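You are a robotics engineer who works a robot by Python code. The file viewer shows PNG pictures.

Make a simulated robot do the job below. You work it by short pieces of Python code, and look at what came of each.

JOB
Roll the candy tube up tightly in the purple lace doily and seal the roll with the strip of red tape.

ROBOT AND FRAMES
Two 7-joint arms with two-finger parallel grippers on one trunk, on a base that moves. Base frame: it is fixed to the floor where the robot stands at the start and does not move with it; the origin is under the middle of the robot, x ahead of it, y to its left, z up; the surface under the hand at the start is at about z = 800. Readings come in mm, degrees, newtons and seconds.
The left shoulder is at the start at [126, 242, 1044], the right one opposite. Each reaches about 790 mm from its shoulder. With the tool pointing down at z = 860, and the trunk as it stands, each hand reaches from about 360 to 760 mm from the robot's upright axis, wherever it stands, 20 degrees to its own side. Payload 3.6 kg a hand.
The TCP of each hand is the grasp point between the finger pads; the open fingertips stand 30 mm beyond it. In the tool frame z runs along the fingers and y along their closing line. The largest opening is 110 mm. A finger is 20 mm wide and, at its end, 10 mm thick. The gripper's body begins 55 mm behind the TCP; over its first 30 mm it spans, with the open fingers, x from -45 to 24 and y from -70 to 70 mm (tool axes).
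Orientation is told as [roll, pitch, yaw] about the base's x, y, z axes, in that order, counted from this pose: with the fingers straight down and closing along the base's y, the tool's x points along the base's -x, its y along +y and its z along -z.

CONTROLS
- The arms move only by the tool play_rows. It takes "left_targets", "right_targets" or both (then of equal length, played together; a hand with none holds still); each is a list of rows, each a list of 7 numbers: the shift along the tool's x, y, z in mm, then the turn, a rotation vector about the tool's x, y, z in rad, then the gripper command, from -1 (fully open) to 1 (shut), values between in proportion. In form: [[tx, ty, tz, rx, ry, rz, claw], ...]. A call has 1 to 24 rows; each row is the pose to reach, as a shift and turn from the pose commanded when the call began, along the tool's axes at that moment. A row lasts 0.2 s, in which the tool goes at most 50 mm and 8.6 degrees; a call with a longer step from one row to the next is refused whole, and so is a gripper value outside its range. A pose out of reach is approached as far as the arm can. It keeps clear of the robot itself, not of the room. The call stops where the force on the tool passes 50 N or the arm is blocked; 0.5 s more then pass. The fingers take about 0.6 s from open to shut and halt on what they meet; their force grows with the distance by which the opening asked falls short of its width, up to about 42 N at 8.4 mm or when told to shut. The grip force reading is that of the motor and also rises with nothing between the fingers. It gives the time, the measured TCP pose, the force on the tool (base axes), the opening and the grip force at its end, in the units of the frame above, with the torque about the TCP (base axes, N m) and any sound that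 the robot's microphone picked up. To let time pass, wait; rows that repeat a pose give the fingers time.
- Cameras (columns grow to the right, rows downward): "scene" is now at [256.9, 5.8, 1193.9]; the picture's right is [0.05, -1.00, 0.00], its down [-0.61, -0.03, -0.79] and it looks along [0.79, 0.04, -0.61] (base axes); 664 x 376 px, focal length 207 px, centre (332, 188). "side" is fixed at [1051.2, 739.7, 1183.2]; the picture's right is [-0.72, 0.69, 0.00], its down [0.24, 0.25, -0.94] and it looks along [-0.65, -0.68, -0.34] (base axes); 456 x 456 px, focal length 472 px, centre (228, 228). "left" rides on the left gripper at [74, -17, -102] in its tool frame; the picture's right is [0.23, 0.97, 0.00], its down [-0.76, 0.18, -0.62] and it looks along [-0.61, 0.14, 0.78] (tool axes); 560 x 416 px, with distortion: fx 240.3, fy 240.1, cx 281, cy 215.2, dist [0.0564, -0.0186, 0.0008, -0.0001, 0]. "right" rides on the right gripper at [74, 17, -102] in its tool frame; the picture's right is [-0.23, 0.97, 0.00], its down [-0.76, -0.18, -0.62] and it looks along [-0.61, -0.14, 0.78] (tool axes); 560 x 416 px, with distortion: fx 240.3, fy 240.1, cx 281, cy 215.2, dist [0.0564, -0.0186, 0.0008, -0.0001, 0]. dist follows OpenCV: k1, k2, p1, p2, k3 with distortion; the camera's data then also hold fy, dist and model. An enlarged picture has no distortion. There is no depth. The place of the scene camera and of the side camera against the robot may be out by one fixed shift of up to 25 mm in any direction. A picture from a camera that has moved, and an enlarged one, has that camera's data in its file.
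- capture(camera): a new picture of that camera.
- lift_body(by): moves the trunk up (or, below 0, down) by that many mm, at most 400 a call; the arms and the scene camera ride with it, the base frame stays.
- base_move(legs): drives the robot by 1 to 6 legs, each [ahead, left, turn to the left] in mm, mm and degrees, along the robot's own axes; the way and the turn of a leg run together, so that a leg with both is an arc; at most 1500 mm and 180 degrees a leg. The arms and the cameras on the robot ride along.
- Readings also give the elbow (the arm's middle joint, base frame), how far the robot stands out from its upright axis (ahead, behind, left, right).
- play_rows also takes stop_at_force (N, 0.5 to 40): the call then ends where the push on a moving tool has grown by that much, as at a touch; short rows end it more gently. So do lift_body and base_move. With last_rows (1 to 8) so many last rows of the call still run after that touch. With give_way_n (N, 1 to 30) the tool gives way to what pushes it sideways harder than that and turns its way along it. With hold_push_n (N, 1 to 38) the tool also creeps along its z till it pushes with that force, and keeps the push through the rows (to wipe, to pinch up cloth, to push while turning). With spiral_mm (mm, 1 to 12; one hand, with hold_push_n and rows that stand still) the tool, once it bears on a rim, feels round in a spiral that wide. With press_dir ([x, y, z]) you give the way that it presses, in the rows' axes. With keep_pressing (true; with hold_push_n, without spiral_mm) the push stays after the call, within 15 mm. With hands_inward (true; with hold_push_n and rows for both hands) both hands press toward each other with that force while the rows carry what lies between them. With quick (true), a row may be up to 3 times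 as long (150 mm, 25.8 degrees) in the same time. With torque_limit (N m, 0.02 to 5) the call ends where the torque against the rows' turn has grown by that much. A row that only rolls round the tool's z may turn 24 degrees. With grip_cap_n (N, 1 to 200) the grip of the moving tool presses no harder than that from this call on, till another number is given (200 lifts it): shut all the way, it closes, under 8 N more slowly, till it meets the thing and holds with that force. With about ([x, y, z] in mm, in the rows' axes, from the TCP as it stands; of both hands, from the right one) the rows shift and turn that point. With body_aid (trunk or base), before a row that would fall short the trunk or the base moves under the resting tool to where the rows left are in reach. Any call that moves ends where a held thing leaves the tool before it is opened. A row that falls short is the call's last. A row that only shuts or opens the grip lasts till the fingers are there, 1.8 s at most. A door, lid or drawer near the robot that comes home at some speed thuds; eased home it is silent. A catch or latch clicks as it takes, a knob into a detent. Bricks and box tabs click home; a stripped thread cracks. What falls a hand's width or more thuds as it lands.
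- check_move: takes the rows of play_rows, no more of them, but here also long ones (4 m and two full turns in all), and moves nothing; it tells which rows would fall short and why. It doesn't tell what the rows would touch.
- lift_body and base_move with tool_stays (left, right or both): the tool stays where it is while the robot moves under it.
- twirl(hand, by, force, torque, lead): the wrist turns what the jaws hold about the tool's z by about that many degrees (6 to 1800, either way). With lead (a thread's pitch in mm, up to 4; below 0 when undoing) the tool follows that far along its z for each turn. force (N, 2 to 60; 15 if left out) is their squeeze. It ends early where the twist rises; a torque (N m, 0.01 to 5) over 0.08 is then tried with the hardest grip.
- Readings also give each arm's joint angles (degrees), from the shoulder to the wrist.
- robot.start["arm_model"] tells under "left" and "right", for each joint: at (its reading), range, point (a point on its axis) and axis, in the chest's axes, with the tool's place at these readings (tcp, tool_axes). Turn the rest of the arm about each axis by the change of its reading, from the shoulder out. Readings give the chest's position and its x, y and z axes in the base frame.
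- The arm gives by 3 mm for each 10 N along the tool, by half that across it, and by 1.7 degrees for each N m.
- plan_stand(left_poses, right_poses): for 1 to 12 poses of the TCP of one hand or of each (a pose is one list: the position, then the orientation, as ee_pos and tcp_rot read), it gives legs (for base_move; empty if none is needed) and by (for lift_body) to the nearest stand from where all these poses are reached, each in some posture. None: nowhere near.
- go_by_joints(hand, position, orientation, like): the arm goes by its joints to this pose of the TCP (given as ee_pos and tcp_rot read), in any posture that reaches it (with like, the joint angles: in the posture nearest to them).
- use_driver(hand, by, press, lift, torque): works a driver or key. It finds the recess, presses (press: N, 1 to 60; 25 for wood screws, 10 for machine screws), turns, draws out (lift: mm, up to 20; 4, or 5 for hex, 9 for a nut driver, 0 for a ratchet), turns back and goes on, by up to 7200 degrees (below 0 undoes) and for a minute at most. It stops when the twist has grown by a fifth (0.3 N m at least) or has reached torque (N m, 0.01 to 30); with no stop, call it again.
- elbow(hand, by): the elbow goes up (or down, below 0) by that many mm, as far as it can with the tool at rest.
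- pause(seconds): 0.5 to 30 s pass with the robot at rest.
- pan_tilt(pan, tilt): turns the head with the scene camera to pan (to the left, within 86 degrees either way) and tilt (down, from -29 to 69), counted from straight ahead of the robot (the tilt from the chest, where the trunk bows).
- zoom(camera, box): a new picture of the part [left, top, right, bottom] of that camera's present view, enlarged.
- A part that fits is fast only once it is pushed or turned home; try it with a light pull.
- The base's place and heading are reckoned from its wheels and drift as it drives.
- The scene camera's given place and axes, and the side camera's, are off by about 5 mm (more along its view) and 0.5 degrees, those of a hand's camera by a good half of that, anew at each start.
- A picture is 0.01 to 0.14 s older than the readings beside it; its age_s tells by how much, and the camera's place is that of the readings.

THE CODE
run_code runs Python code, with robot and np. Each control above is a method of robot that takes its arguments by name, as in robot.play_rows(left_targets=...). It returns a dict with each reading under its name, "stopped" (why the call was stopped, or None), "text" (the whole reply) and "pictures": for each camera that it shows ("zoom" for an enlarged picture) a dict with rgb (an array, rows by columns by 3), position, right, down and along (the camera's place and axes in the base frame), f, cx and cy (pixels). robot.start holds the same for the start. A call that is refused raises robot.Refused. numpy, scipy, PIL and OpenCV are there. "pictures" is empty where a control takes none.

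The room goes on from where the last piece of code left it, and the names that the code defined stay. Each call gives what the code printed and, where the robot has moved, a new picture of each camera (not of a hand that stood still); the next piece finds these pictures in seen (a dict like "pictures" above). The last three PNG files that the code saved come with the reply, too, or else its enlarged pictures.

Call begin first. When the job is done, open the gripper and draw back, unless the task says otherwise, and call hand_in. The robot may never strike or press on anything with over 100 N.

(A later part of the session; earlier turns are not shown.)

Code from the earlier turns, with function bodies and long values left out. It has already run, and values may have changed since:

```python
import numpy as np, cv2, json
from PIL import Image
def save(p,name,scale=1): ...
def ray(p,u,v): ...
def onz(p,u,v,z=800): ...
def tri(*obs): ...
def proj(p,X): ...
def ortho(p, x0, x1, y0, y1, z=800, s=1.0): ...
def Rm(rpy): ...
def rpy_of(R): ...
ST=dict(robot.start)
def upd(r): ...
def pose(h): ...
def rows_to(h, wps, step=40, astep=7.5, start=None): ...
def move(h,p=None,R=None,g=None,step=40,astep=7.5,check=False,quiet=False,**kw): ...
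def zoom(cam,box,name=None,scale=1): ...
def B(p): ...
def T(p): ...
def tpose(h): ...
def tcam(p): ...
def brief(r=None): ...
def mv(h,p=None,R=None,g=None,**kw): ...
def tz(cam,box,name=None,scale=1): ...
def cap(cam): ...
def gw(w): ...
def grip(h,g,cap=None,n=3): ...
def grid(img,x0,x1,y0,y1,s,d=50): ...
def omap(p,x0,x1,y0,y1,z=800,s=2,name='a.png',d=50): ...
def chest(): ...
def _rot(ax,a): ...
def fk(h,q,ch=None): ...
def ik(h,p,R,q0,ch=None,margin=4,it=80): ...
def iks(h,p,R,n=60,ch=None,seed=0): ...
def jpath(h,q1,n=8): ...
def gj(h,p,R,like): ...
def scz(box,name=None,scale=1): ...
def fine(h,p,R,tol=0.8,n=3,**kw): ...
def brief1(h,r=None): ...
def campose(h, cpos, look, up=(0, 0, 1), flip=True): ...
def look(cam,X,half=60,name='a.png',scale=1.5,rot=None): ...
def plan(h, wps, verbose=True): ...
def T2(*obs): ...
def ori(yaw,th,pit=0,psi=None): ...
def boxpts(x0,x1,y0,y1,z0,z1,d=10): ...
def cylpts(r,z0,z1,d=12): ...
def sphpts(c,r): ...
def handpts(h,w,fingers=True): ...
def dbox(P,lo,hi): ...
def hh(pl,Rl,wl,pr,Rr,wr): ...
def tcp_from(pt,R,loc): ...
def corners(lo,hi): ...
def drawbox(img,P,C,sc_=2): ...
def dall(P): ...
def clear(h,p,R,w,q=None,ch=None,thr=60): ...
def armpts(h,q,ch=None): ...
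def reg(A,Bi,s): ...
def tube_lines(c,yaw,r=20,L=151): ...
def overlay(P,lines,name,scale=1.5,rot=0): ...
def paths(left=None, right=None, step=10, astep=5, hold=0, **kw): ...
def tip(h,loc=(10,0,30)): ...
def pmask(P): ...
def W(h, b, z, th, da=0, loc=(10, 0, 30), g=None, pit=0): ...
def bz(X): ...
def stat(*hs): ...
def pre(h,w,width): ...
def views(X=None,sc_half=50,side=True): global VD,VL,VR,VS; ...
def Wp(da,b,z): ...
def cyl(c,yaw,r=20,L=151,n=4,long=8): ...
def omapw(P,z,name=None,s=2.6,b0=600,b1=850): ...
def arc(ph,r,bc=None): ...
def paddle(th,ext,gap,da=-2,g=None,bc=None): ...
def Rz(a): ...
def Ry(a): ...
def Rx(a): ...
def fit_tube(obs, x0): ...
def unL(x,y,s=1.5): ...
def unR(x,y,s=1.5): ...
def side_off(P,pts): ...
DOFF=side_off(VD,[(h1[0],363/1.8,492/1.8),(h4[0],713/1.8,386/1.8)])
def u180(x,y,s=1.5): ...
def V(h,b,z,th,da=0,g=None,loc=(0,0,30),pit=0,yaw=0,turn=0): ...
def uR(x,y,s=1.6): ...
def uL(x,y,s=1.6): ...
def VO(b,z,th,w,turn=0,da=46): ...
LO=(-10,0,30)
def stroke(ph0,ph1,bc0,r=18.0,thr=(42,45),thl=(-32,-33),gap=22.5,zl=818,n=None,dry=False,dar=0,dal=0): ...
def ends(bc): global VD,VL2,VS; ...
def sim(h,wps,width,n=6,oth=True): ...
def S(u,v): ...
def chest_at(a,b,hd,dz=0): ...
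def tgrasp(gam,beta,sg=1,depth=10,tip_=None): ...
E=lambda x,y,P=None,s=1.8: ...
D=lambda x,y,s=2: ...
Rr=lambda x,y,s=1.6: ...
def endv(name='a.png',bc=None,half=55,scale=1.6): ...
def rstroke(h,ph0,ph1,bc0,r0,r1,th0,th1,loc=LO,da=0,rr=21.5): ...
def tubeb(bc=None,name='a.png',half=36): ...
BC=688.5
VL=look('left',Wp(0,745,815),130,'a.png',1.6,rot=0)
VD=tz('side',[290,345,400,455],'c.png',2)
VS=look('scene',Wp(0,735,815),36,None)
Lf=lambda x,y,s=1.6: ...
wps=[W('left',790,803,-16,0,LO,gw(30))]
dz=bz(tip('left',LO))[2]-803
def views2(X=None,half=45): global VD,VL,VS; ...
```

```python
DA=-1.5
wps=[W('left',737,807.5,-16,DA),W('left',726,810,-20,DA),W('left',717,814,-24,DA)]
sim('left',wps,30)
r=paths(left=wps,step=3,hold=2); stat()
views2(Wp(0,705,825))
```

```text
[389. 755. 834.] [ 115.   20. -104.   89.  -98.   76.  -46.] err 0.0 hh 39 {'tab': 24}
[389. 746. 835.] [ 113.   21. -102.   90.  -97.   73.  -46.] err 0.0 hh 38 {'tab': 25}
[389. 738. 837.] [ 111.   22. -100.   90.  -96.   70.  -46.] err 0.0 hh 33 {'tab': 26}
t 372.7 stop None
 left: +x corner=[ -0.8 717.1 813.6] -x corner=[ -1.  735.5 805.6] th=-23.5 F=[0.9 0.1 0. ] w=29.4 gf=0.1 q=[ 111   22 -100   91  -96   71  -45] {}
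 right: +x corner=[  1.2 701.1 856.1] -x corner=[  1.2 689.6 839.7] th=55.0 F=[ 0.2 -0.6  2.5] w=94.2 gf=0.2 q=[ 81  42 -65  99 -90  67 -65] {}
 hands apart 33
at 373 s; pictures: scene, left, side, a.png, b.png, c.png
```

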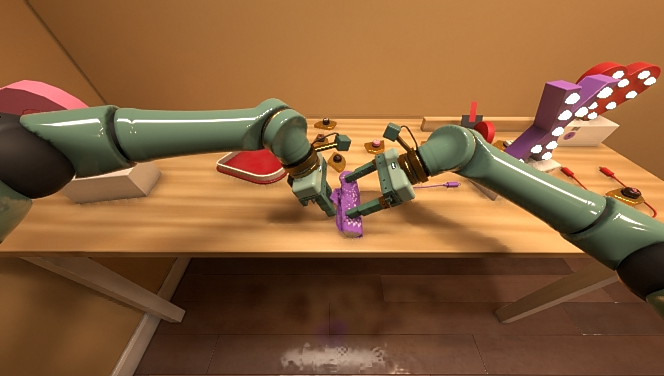

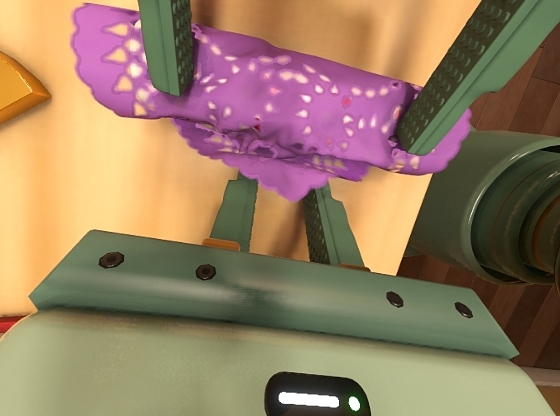

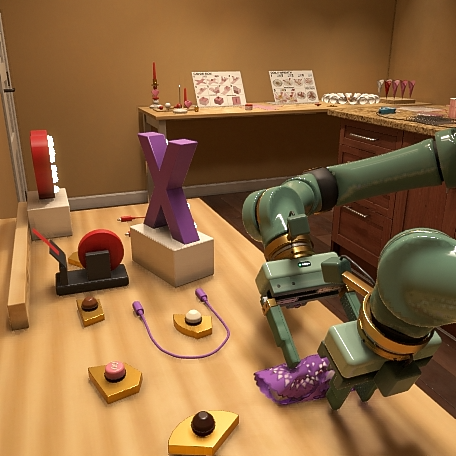

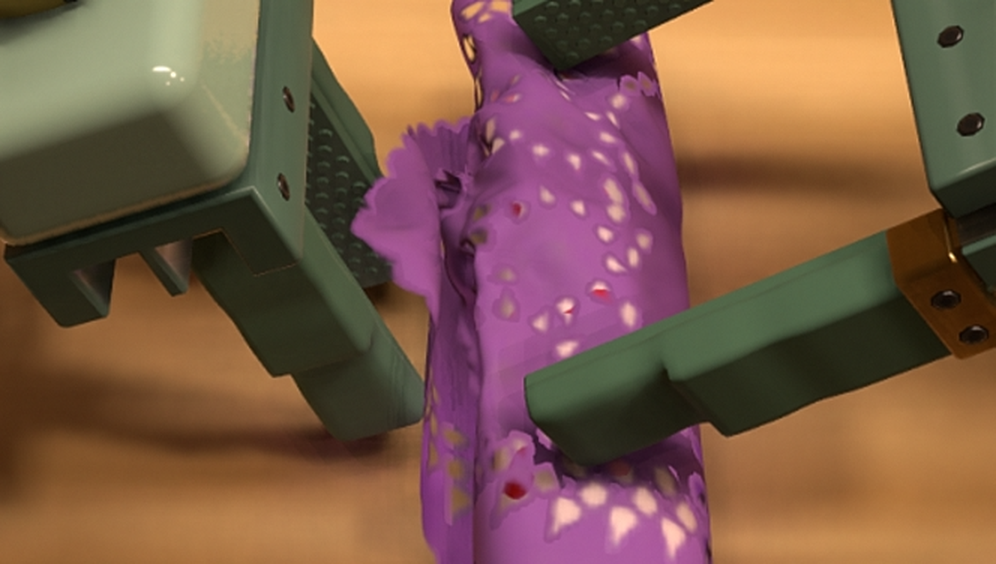

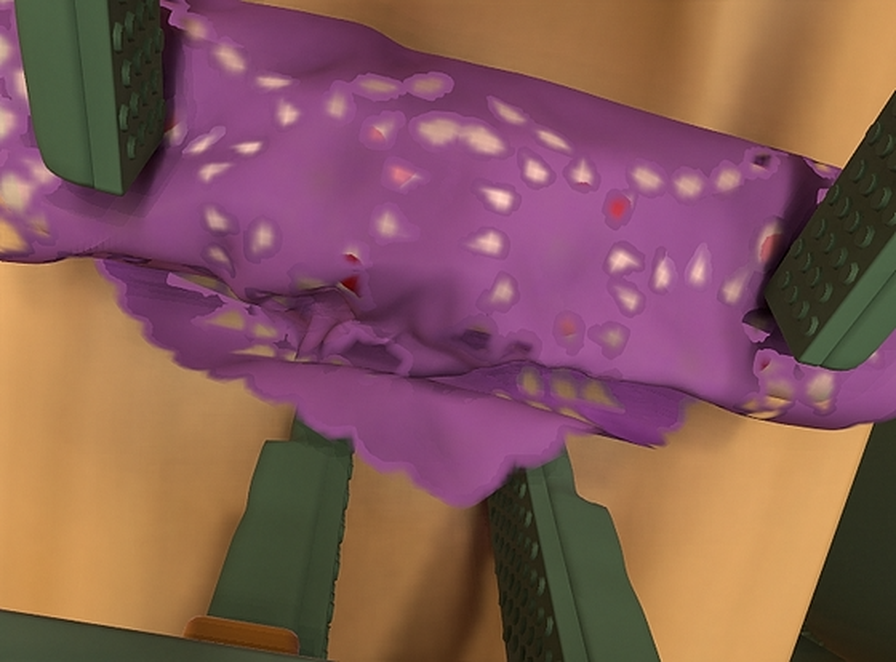

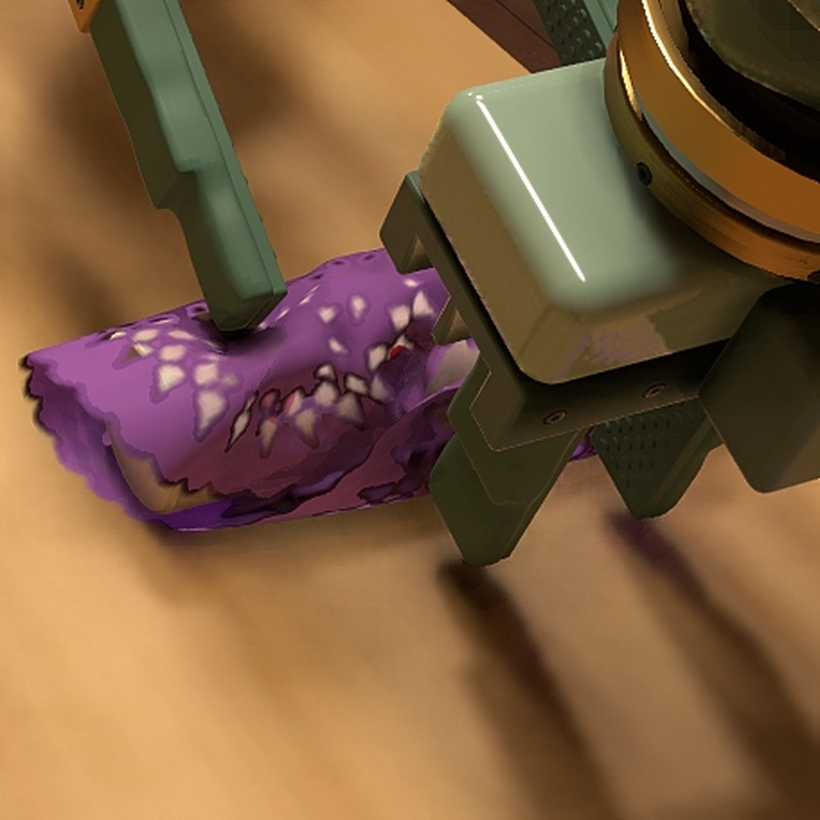

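```python
p,R=tpose('right'); r=paths(right=[(p+[0,0,-0.8],R,None)],hold=1)
def lw(ph,rad,th,loc=(10,0,30),g=None,bc=None):
    b,z=arc(ph,rad,bc); return W('left',b,z,th,DA,loc,g)
wps=[lw(283,24,-24,g=gw(25)),lw(275,22,-26),lw(265,21.6,-29),lw(255,21.5,-32),lw(245,21.5,-35)]
sim('left',wps,26)
r=paths(left=wps,step=2,hold=2); stat()
views2(Wp(0,700,828))
```

```text
[388. 733. 839.] [111.  21. -99.  90. -96.  70. -45.] err 0.0 hh 29 {'tab': 28}
[388. 733. 841.] [110.  22. -98.  90. -95.  69. -46.] err 0.0 hh 28 {'tab': 29}
[388. 733. 844.] [109.  24. -97.  91. -94.  67. -46.] err 0.0 hh 27 {'tab': 32}
[388. 734. 847.] [107.  25. -95.  92. -93.  65. -47.] err 0.0 hh 26 {'tab': 34}
[388. 733. 849.] [106.  26. -94.  93. -92.  64. -48.] err 0.0 hh 26 {'tab': 36}
t 375.9 stop None
 left: +x corner=[ -2.2 707.9 831.4] -x corner=[ -2.2 724.2 819.8] th=-35.2 F=[-1.1  0.8  0. ] w=25.1 gf=0.0 q=[106  27 -94  93 -92  63 -47] {}
 right: +x corner=[  0.6 702.2 855.6] -x corner=[  0.6 690.8 839.2] th=55.1 F=[-0.2 -1.1  4.9] w=94.1 gf=0.1 q=[ 81  42 -65  98 -90  67 -65] {}
 hands apart 25
at 376 s; pictures: scene, left, side, a.png, b.png, c.png
```

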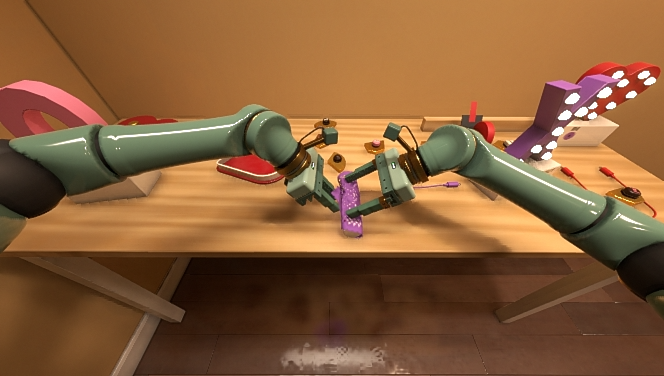

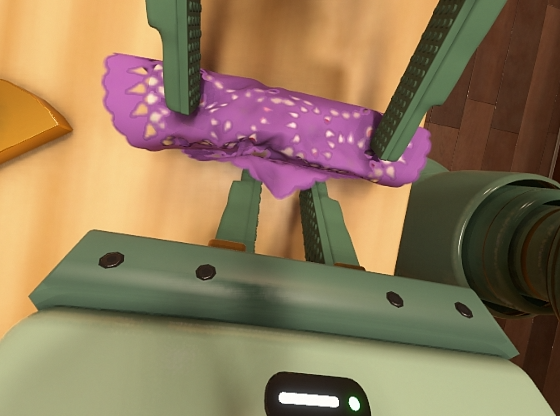

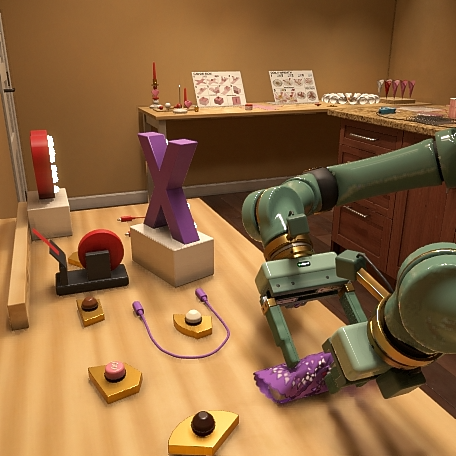

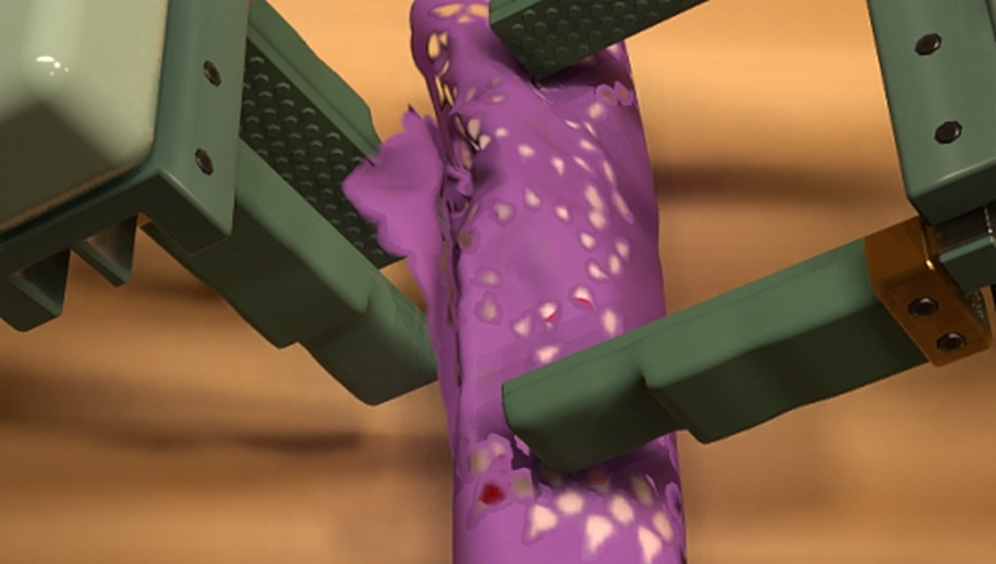

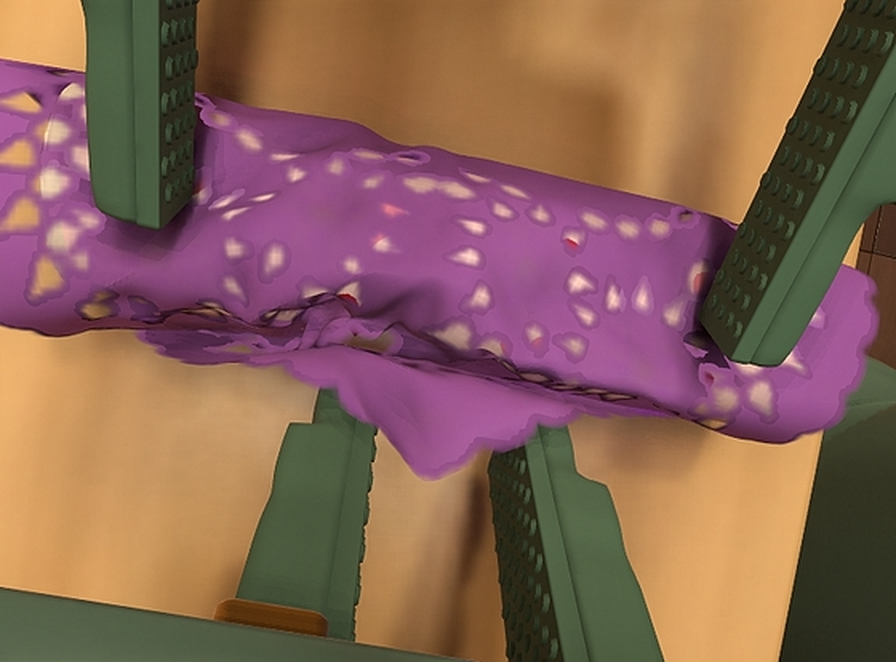

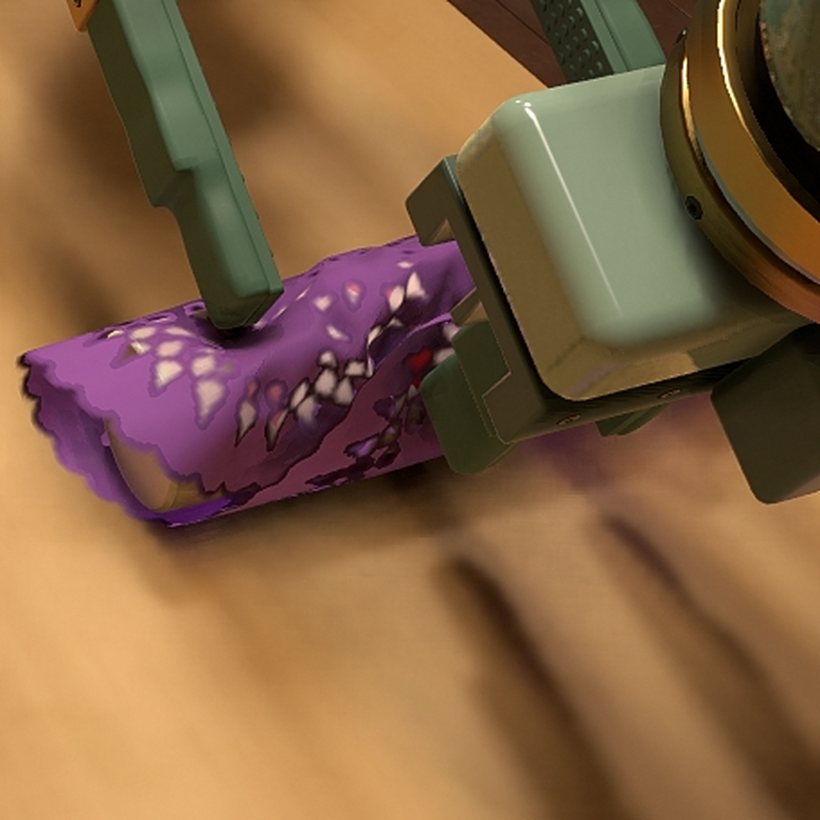

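```python
wps=[lw(240,25.5,-37),lw(230,29,-40),lw(222,30,-42,(6,0,30)),lw(222,26,-42,(5,0,30)),lw(222,22.3,-42,(4,0,30))]
sim('left',wps,26)
r=paths(left=wps,step=2,hold=2); stat()
views2(Wp(0,700,828))
```

```text
[388. 737. 851.] [105.  28. -93.  93. -91.  63. -49.] err 0.0 hh 25 {'tab': 39}
[388. 738. 856.] [103.  29. -91.  94. -89.  61. -50.] err 0.0 hh 27 {}
[388. 733. 861.] [103.  29. -90.  94. -88.  60. -50.] err 0.0 hh 24 {}
[388. 730. 859.] [102.  29. -90.  94. -89.  60. -50.] err 0.0 hh 23 {}
[388. 726. 857.] [102.  28. -90.  93. -89.  59. -50.] err 0.0 hh 22 {}
t 379.2 stop None
 left: +x corner=[ -1.5 700.1 839.9] -x corner=[ -1.5 715.  826.5] th=-42.0 F=[0.4 1.  1. ] w=25.1 gf=0.1 q=[102  29 -90  94 -89  60 -50] {}
 right: +x corner=[  0.3 701.9 855.6] -x corner=[  0.3 690.4 839.2] th=55.0 F=[ 0.3 -1.5  5.3] w=94.1 gf=0.2 q=[ 81  42 -65  99 -90  67 -65] {}
 hands apart 23
at 379 s; pictures: scene, left, side, a.png, b.png, c.png
```

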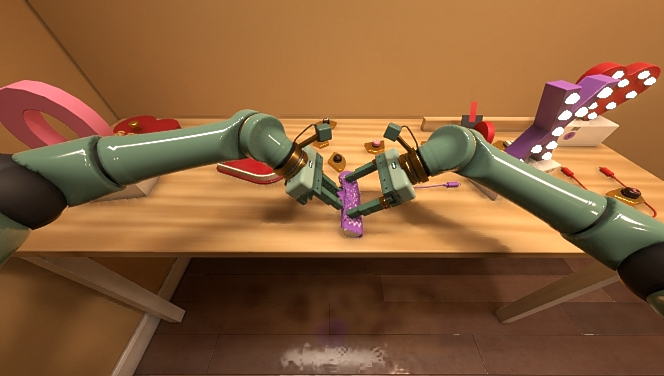

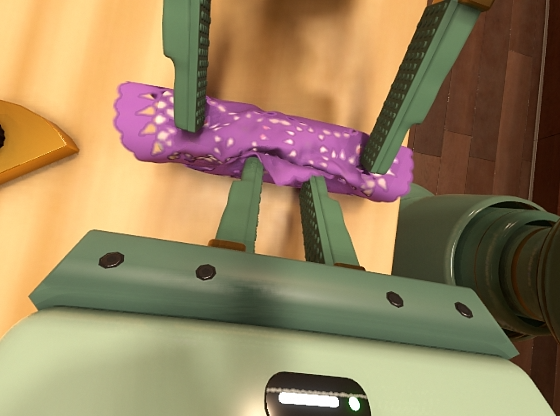

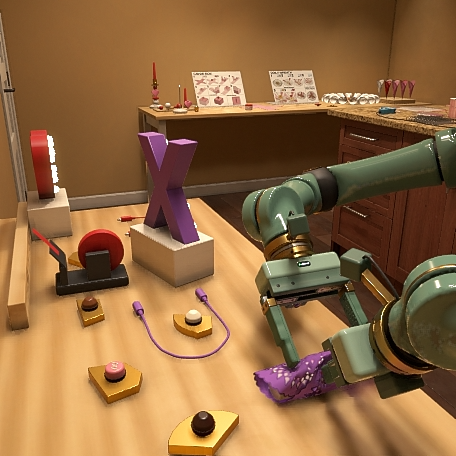

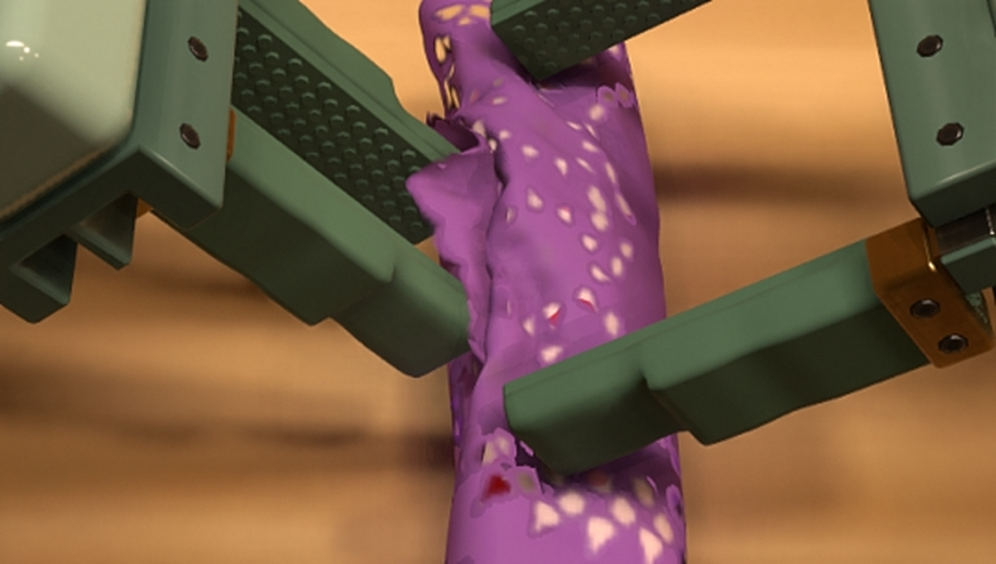

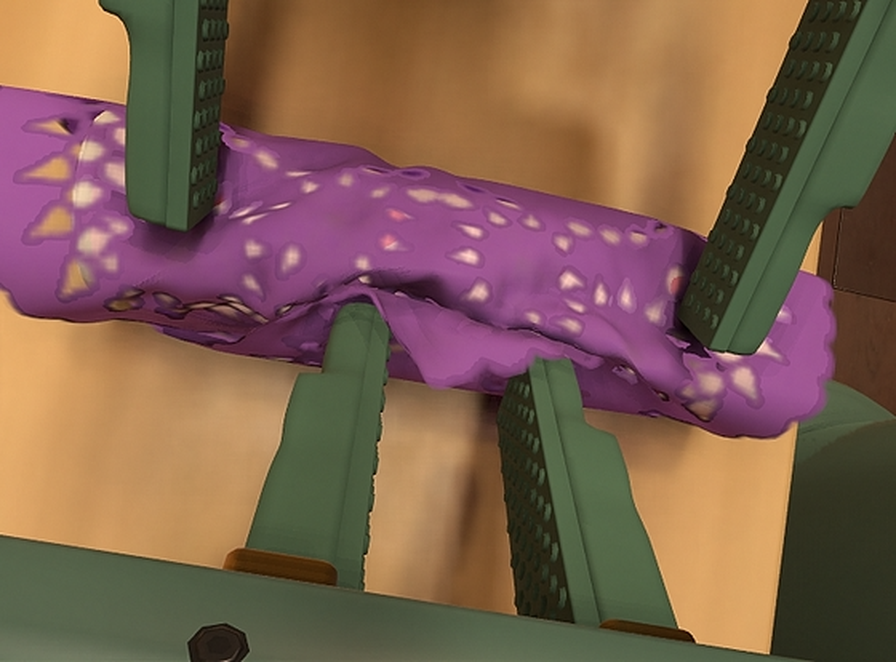

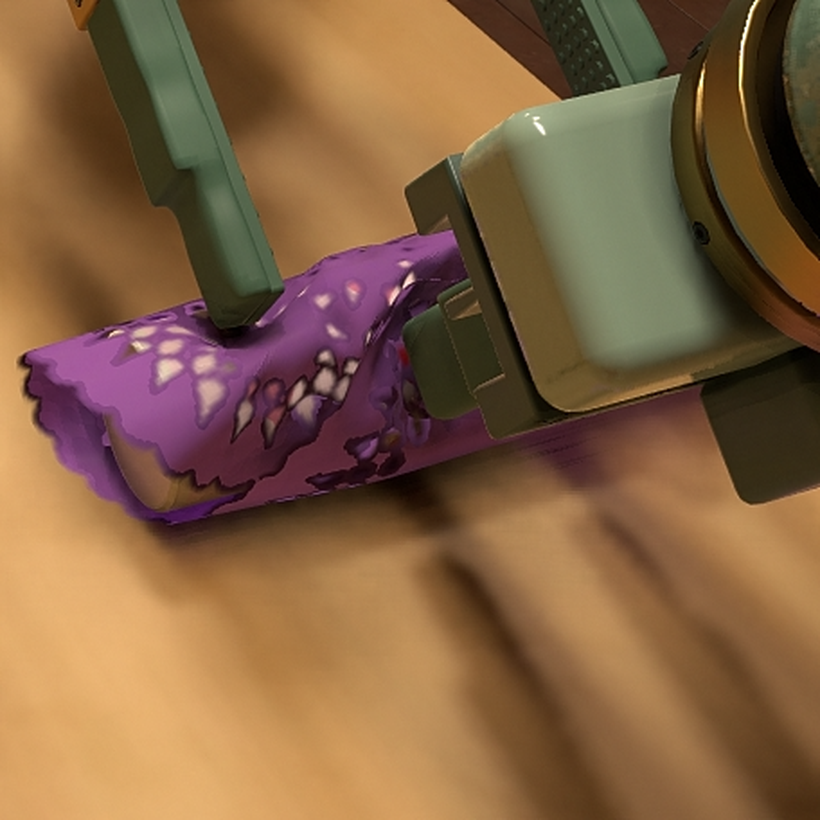

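```python
VL=look('left',Wp(0,692,840),95,'a.png',1.7,rot=0)
VR=look('right',Wp(0,692,840),95,'b.png',1.7,rot=180)
VS=look('scene',Wp(0,692,835),26,'c.png',1.5)
```

```text
at 379 s; pictures: a.png, b.png, c.png
```

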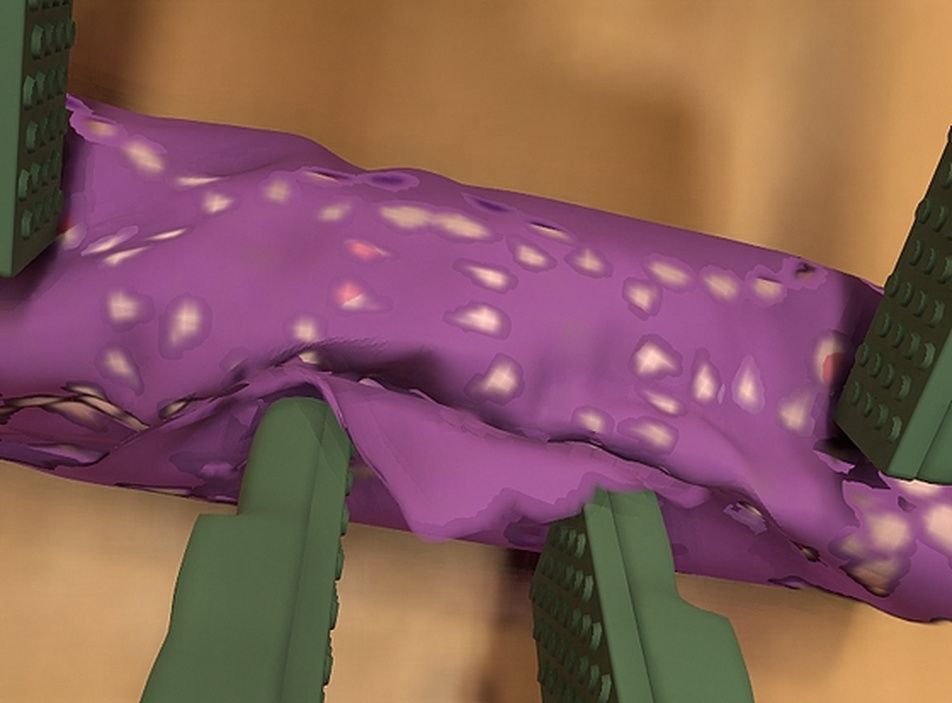

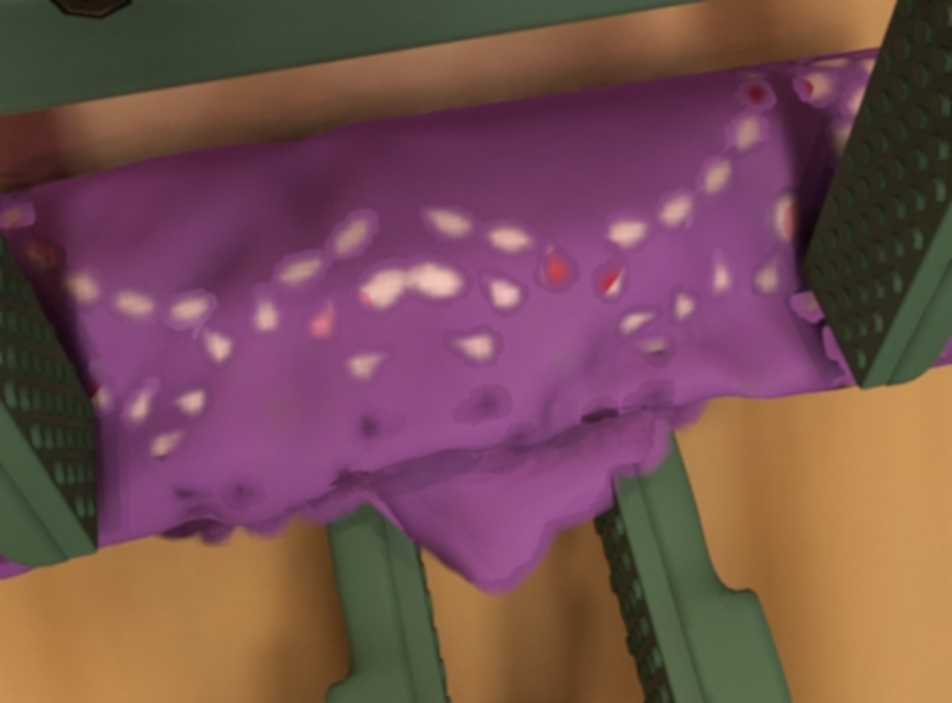

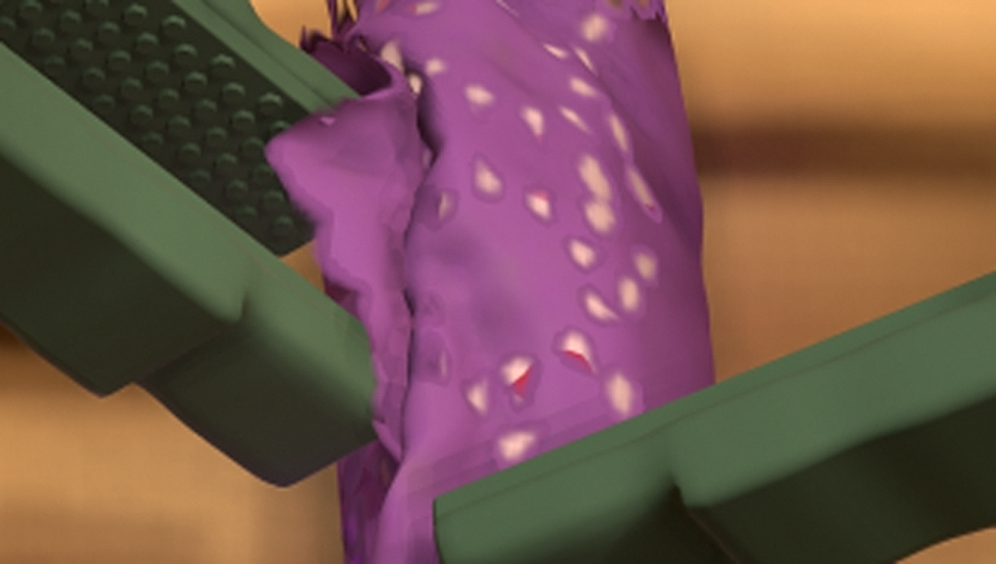

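```python
Lf=lambda x,y,s=1.7:(VL,x/s,y/s)
Rr=lambda x,y,s=1.7:(VR,)+u180(x,y,s)
def rp(X,bc=None):
    q=bz(X); bc=BC if bc is None else bc; return f"da {q[0]:.1f} b {q[1]:.1f} z {q[2]:.1f} r {np.hypot(q[1]-bc,q[2]-820.7):.1f} phi {np.degrees(np.arctan2(bc-q[1],820.7-q[2]))%360:.0f}"
for n,l,r_ in [('big1',(410,215),(385,290)),('big2',(462,226),(437,281)),('a',(530,255),(505,293)),('b',(487,275),(478,347)),('c',(482,319),(487,402)),('red1',(362,248),(365,365)),('red2',(348,295),(370,427)),('d',(333,211),(321,323)),('e',(277,190),(265,314)),('f',(217,202),(218,346)),('g',(668,272),(627,233)),('h',(720,283),(677,210)),('i',(640,295),(612,280)),('j',(654,358),(636,322)),('k',(186,322),(238,491)),('tip',(420,533),(495,593))]:
    X,e=tri(Lf(*l),Rr(*r_)); print(n,rp(X),e)
```

```text
big1 da 10.5 b 679.5 z 843.2 r 24.2 phi 158 [0.2, 0.2]
big2 da 4.2 b 679.5 z 843.5 r 24.5 phi 158 [0.4, 0.4]
a da -3.9 b 681.9 z 845.7 r 25.8 phi 165 [0.3, 0.3]
b da 0.9 b 686.9 z 849.0 r 28.4 phi 177 [0.4, 0.4]
c da 1.1 b 693.0 z 851.8 r 31.4 phi 188 [0.4, 0.4]
red1 da 15.0 b 686.8 z 848.1 r 27.4 phi 176 [0.6, 0.6]
red2 da 15.7 b 693.6 z 851.1 r 30.8 phi 189 [0.5, 0.5]
d da 19.1 b 681.8 z 844.4 r 24.6 phi 164 [0.4, 0.4]
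e da 25.8 b 680.0 z 842.4 r 23.3 phi 159 [0.5, 0.5]
f da 32.1 b 683.0 z 842.3 r 22.3 phi 166 [0.5, 0.5]
g da -21.3 b 678.3 z 842.2 r 23.8 phi 155 [0.2, 0.2]
h da -28.8 b 677.2 z 840.2 r 22.5 phi 150 [0.3, 0.3]
i da -17.8 b 683.2 z 845.0 r 24.8 phi 168 [0.4, 0.4]
j da -20.8 b 689.9 z 844.1 r 23.4 phi 183 [0.2, 0.2]
k da 32.5 b 699.6 z 848.7 r 30.1 phi 202 [0.3, 0.3]
tip da 3.8 b 718.1 z 853.9 r 44.5 phi 222 [0.4, 0.4]
at 379 s; pictures: none, as the robot has not moved
```

```python
wps=[W('left',712,845,-42,DA),W('left',735,850,-44,DA),W('left',745,880,-48,DA),W('left',712,885,-50,DA)]
sim('left',wps,26)
r=paths(left=wps[:2],step=4); r=paths(left=wps[2:],step=8,hold=2); stat()
def pair(X=None,hl=95,hr=95,sc=26):
    global VL,VR,VS
    X=Wp(0,BC+4,838) if X is None else X
    VL=look('left',X,hl,'a.png',1.7,rot=0); VR=look('right',X,hr,'b.png',1.7,rot=180); VS=look('scene',X,sc,'c.png',1.5)
pair(sc=40)
```

```text
[389. 740. 861.] [102.  30. -90.  94. -88.  60. -51.] err 0.0 hh 24 {}
[389. 763. 865.] [101.  35. -88.  96. -86.  61. -55.] err 0.0 hh 28 {}
[389. 774. 893.] [101.  38. -85.  97. -82.  61. -58.] err 0.0 hh 41 {}
[389. 741. 897.] [101.  33. -84.  96. -83.  58. -54.] err 0.0 hh 35 {}
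t 384.0 stop None
 left: +x corner=[ -2.  713.7 884.8] -x corner=[ -2.1 726.6 869.5] th=-49.8 F=[-0.6 -0.2  0.4] w=25.3 gf=0.1 q=[101  33 -84  96 -83  59 -54] {}
 right: +x corner=[  0.2 702.7 855.4] -x corner=[  0.3 691.2 839. ] th=55.1 F=[0.8 0.5 3.3] w=94.2 gf=0.1 q=[ 81  42 -65  99 -90  67 -65] {}
 hands apart 35
at 384 s; pictures: scene, left, side, a.png, b.png, c.png
```

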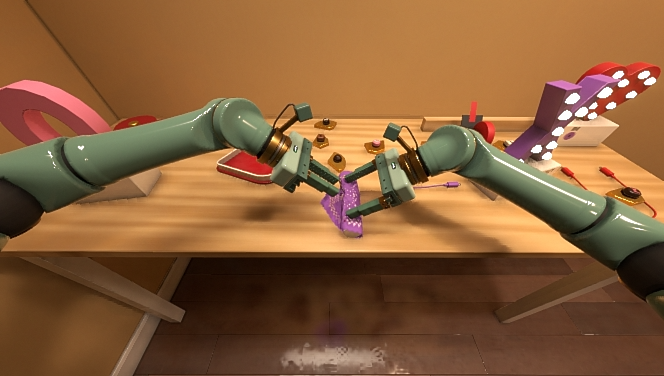

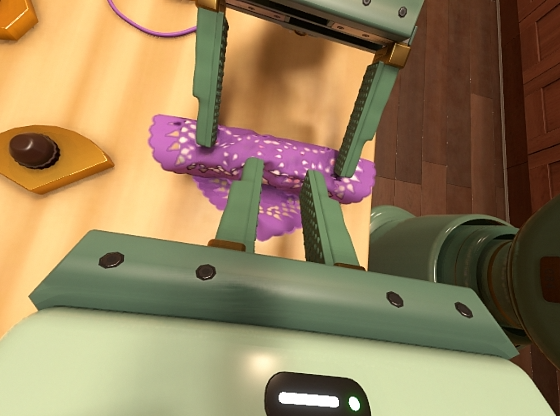

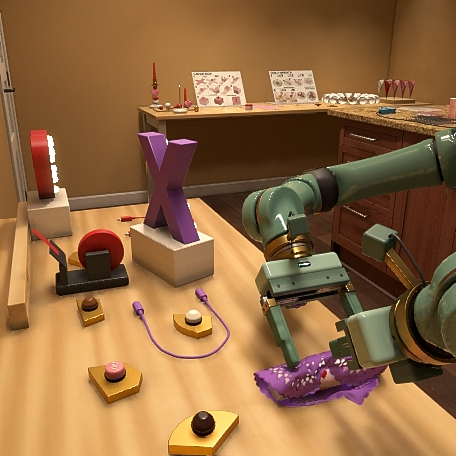

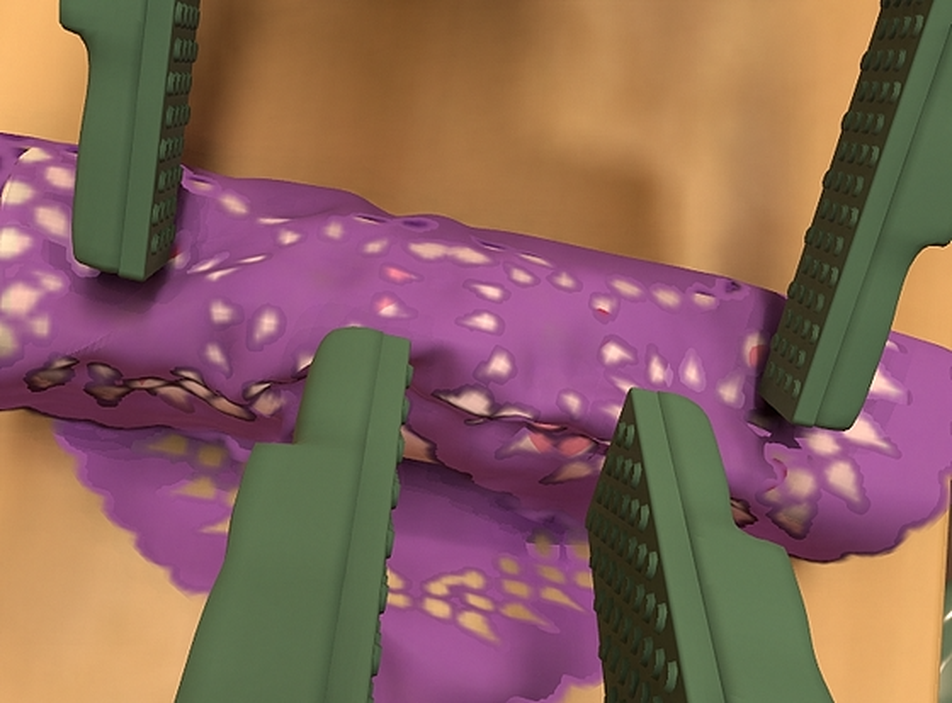

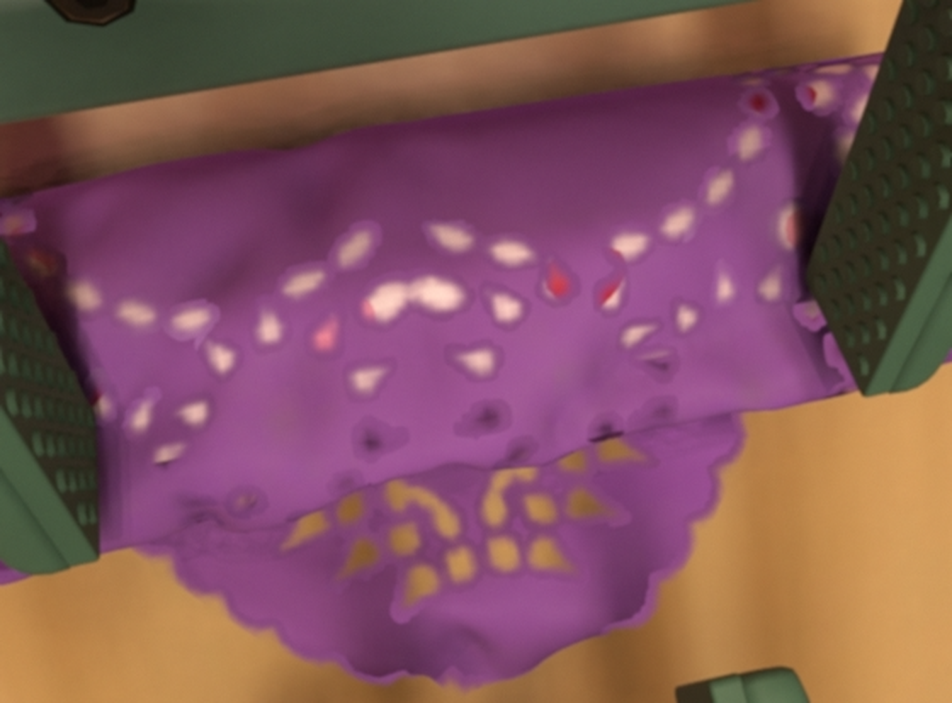

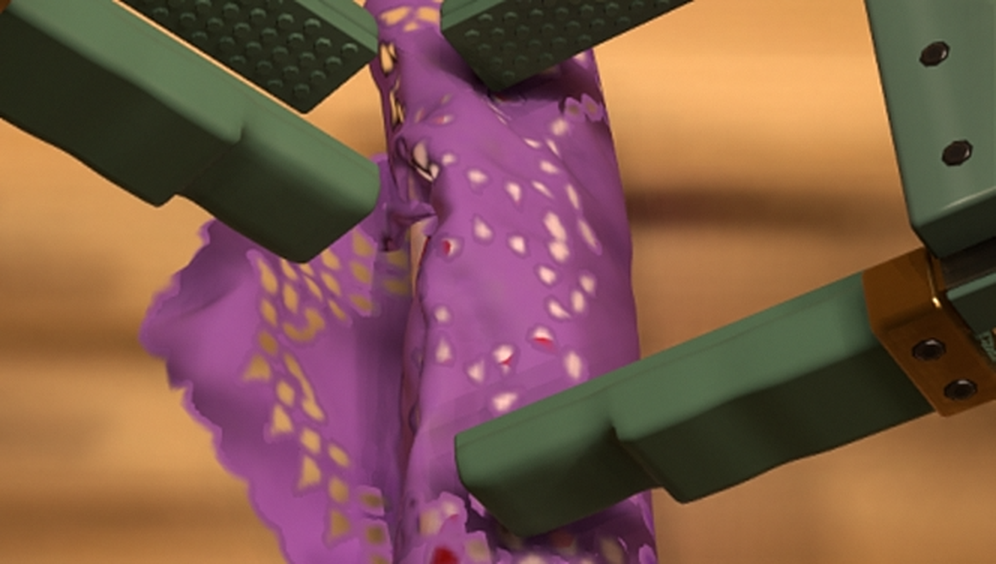

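```python
wps=[W('left',700,868,-50,DA,LO),W('left',688,854,-50,DA,LO),W('left',689.5,849,-50,DA,LO),W('left',693,844,-50,DA,LO),lw(199,20.5,-50,LO),lw(200,18.6,-50,LO)]
sim('left',wps,26)
r=paths(left=wps[:2],step=6); r=paths(left=wps[2:],step=1.5,hold=3); stat()
pair(sc=40)
```

```text
[388. 717. 895.] [101.  30. -84.  94. -84.  57. -51.] err 0.0 hh 24 {}
[388. 705. 881.] [ 99.  28. -85.  93. -85.  56. -51.] err 0.0 hh 22 {}
[388. 706. 876.] [ 99.  28. -85.  93. -85.  55. -51.] err 0.0 hh 21 {}
[388. 710. 871.] [ 98.  28. -85.  93. -85.  55. -52.] err 0.0 hh 20 {}
[388. 712. 867.] [ 98.  29. -85.  93. -85.  55. -52.] err 0.0 hh 20 {}
[388. 711. 865.] [ 98.  29. -86.  93. -85.  55. -52.] err 0.0 hh 19 {}
t 389.7 stop None
 left: +x corner=[ -2.  681.8 855.5] -x corner=[ -2.  694.7 840.2] th=-49.8 F=[ 0.2 -0.9  0.3] w=25.3 gf=0.0 q=[ 98  29 -85  94 -86  55 -51] {}
 right: +x corner=[  2.2 701.5 855.4] -x corner=[  2.3 690.  839. ] th=55.1 F=[0.2 0.5 4.9] w=94.2 gf=0.0 q=[ 81  42 -65  99 -90  67 -65] {}
 hands apart 18
at 390 s; pictures: scene, left, side, a.png, b.png, c.png
```

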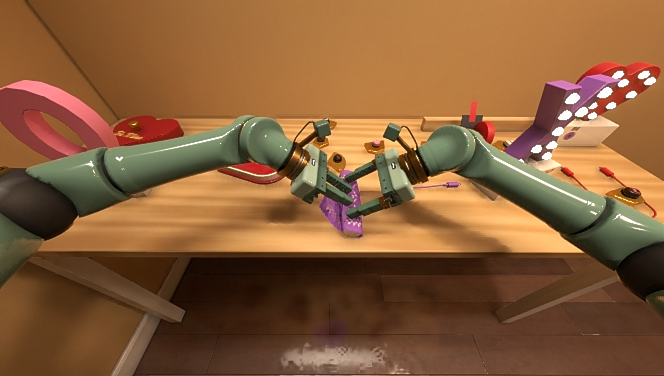

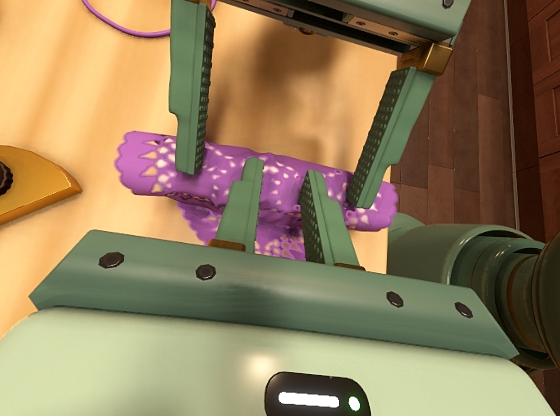

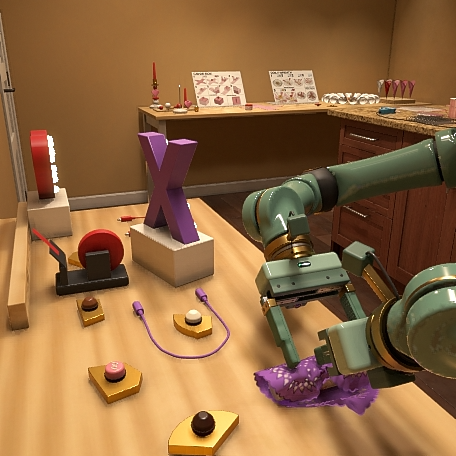

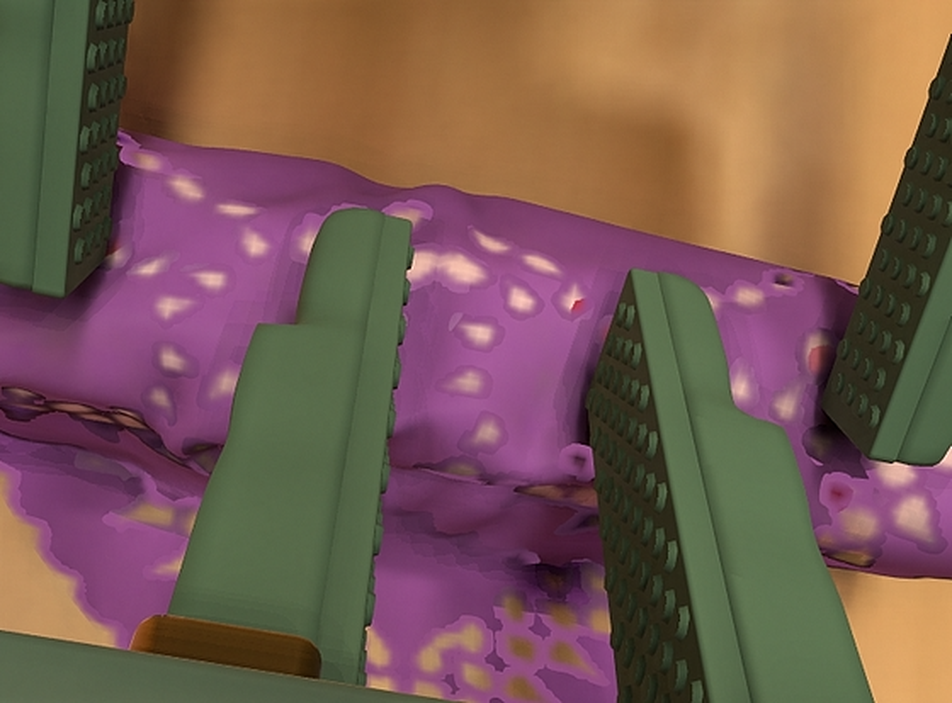

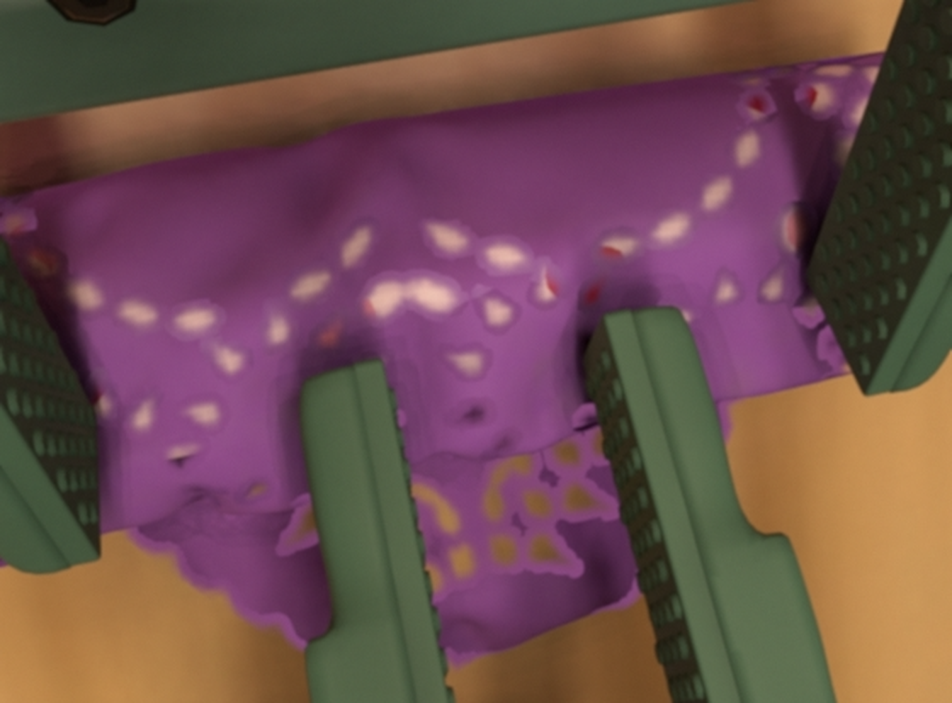

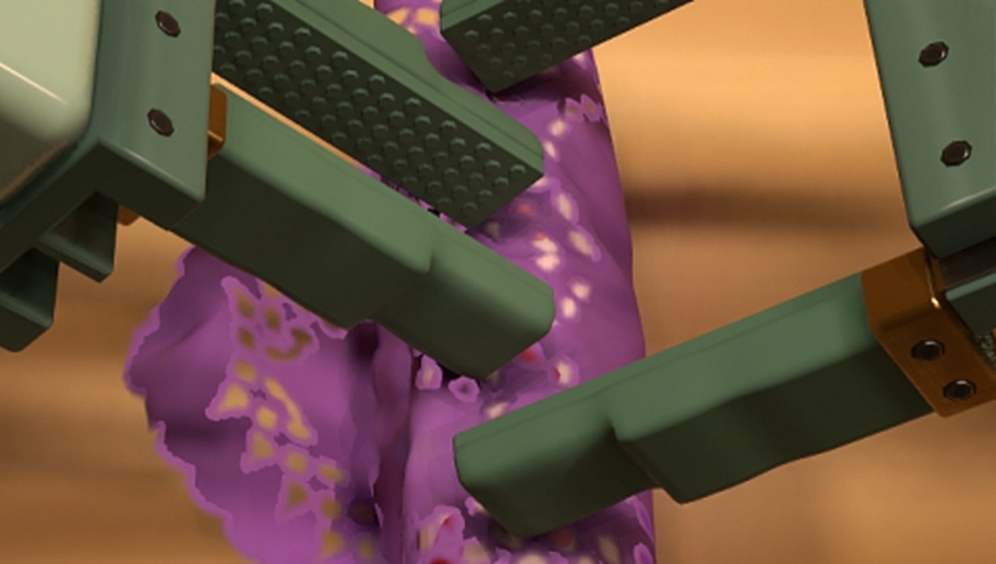

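```python
def mforce(h):
    return T(ST[h+'_mean force'])
def nudge(h,d,hold=3,**kw):
    p,R=tpose(h); return paths(**{h:[(p+np.array(d,float),R,None)]},step=1.5,hold=hold,**kw)
def press(h,F,d=(0,0,-1),mx=4,k=2.5):
    d=np.array(d,float); d/=np.linalg.norm(d); tot=0
    for i in range(7):
        f=-mforce(h)@d if i else -T(ST[h+'_force'])@d
        if i and f>F-0.7 or tot>=mx: break
        s=float(np.clip((F-f)/k,0.4,1.2)); nudge(h,d*s); tot+=s
        print('  press',round(tot,1),bz(tip(h,LO)),mforce(h))
press('left',4)
stat()
pair(sc=40)
```

```text
press 1.2 [ -1.6 694.5 838.5] [ 0.6 -0.6  1.6]
  press 2.1 [ -2.1 695.  838.4] [-0.1 -0.2  2.6]
  press 2.7 [ -2.  694.5 838.1] [-0.8  1.2  3.8]
t 392.4 stop None
 left: +x corner=[ -2.  681.6 853.4] -x corner=[ -2.  694.5 838.1] th=-50.0 F=[-0.3  1.8  4.4] w=25.3 gf=0.1 q=[ 98  28 -85  94 -86  55 -52] {}
 right: +x corner=[  2.3 701.2 855.3] -x corner=[  2.3 689.8 838.9] th=55.1 F=[0.3 0.  4.6] w=94.2 gf=0.4 q=[ 81  42 -65  99 -90  67 -65] {}
 hands apart 17
at 392 s; pictures: scene, side, a.png, b.png, c.png
```

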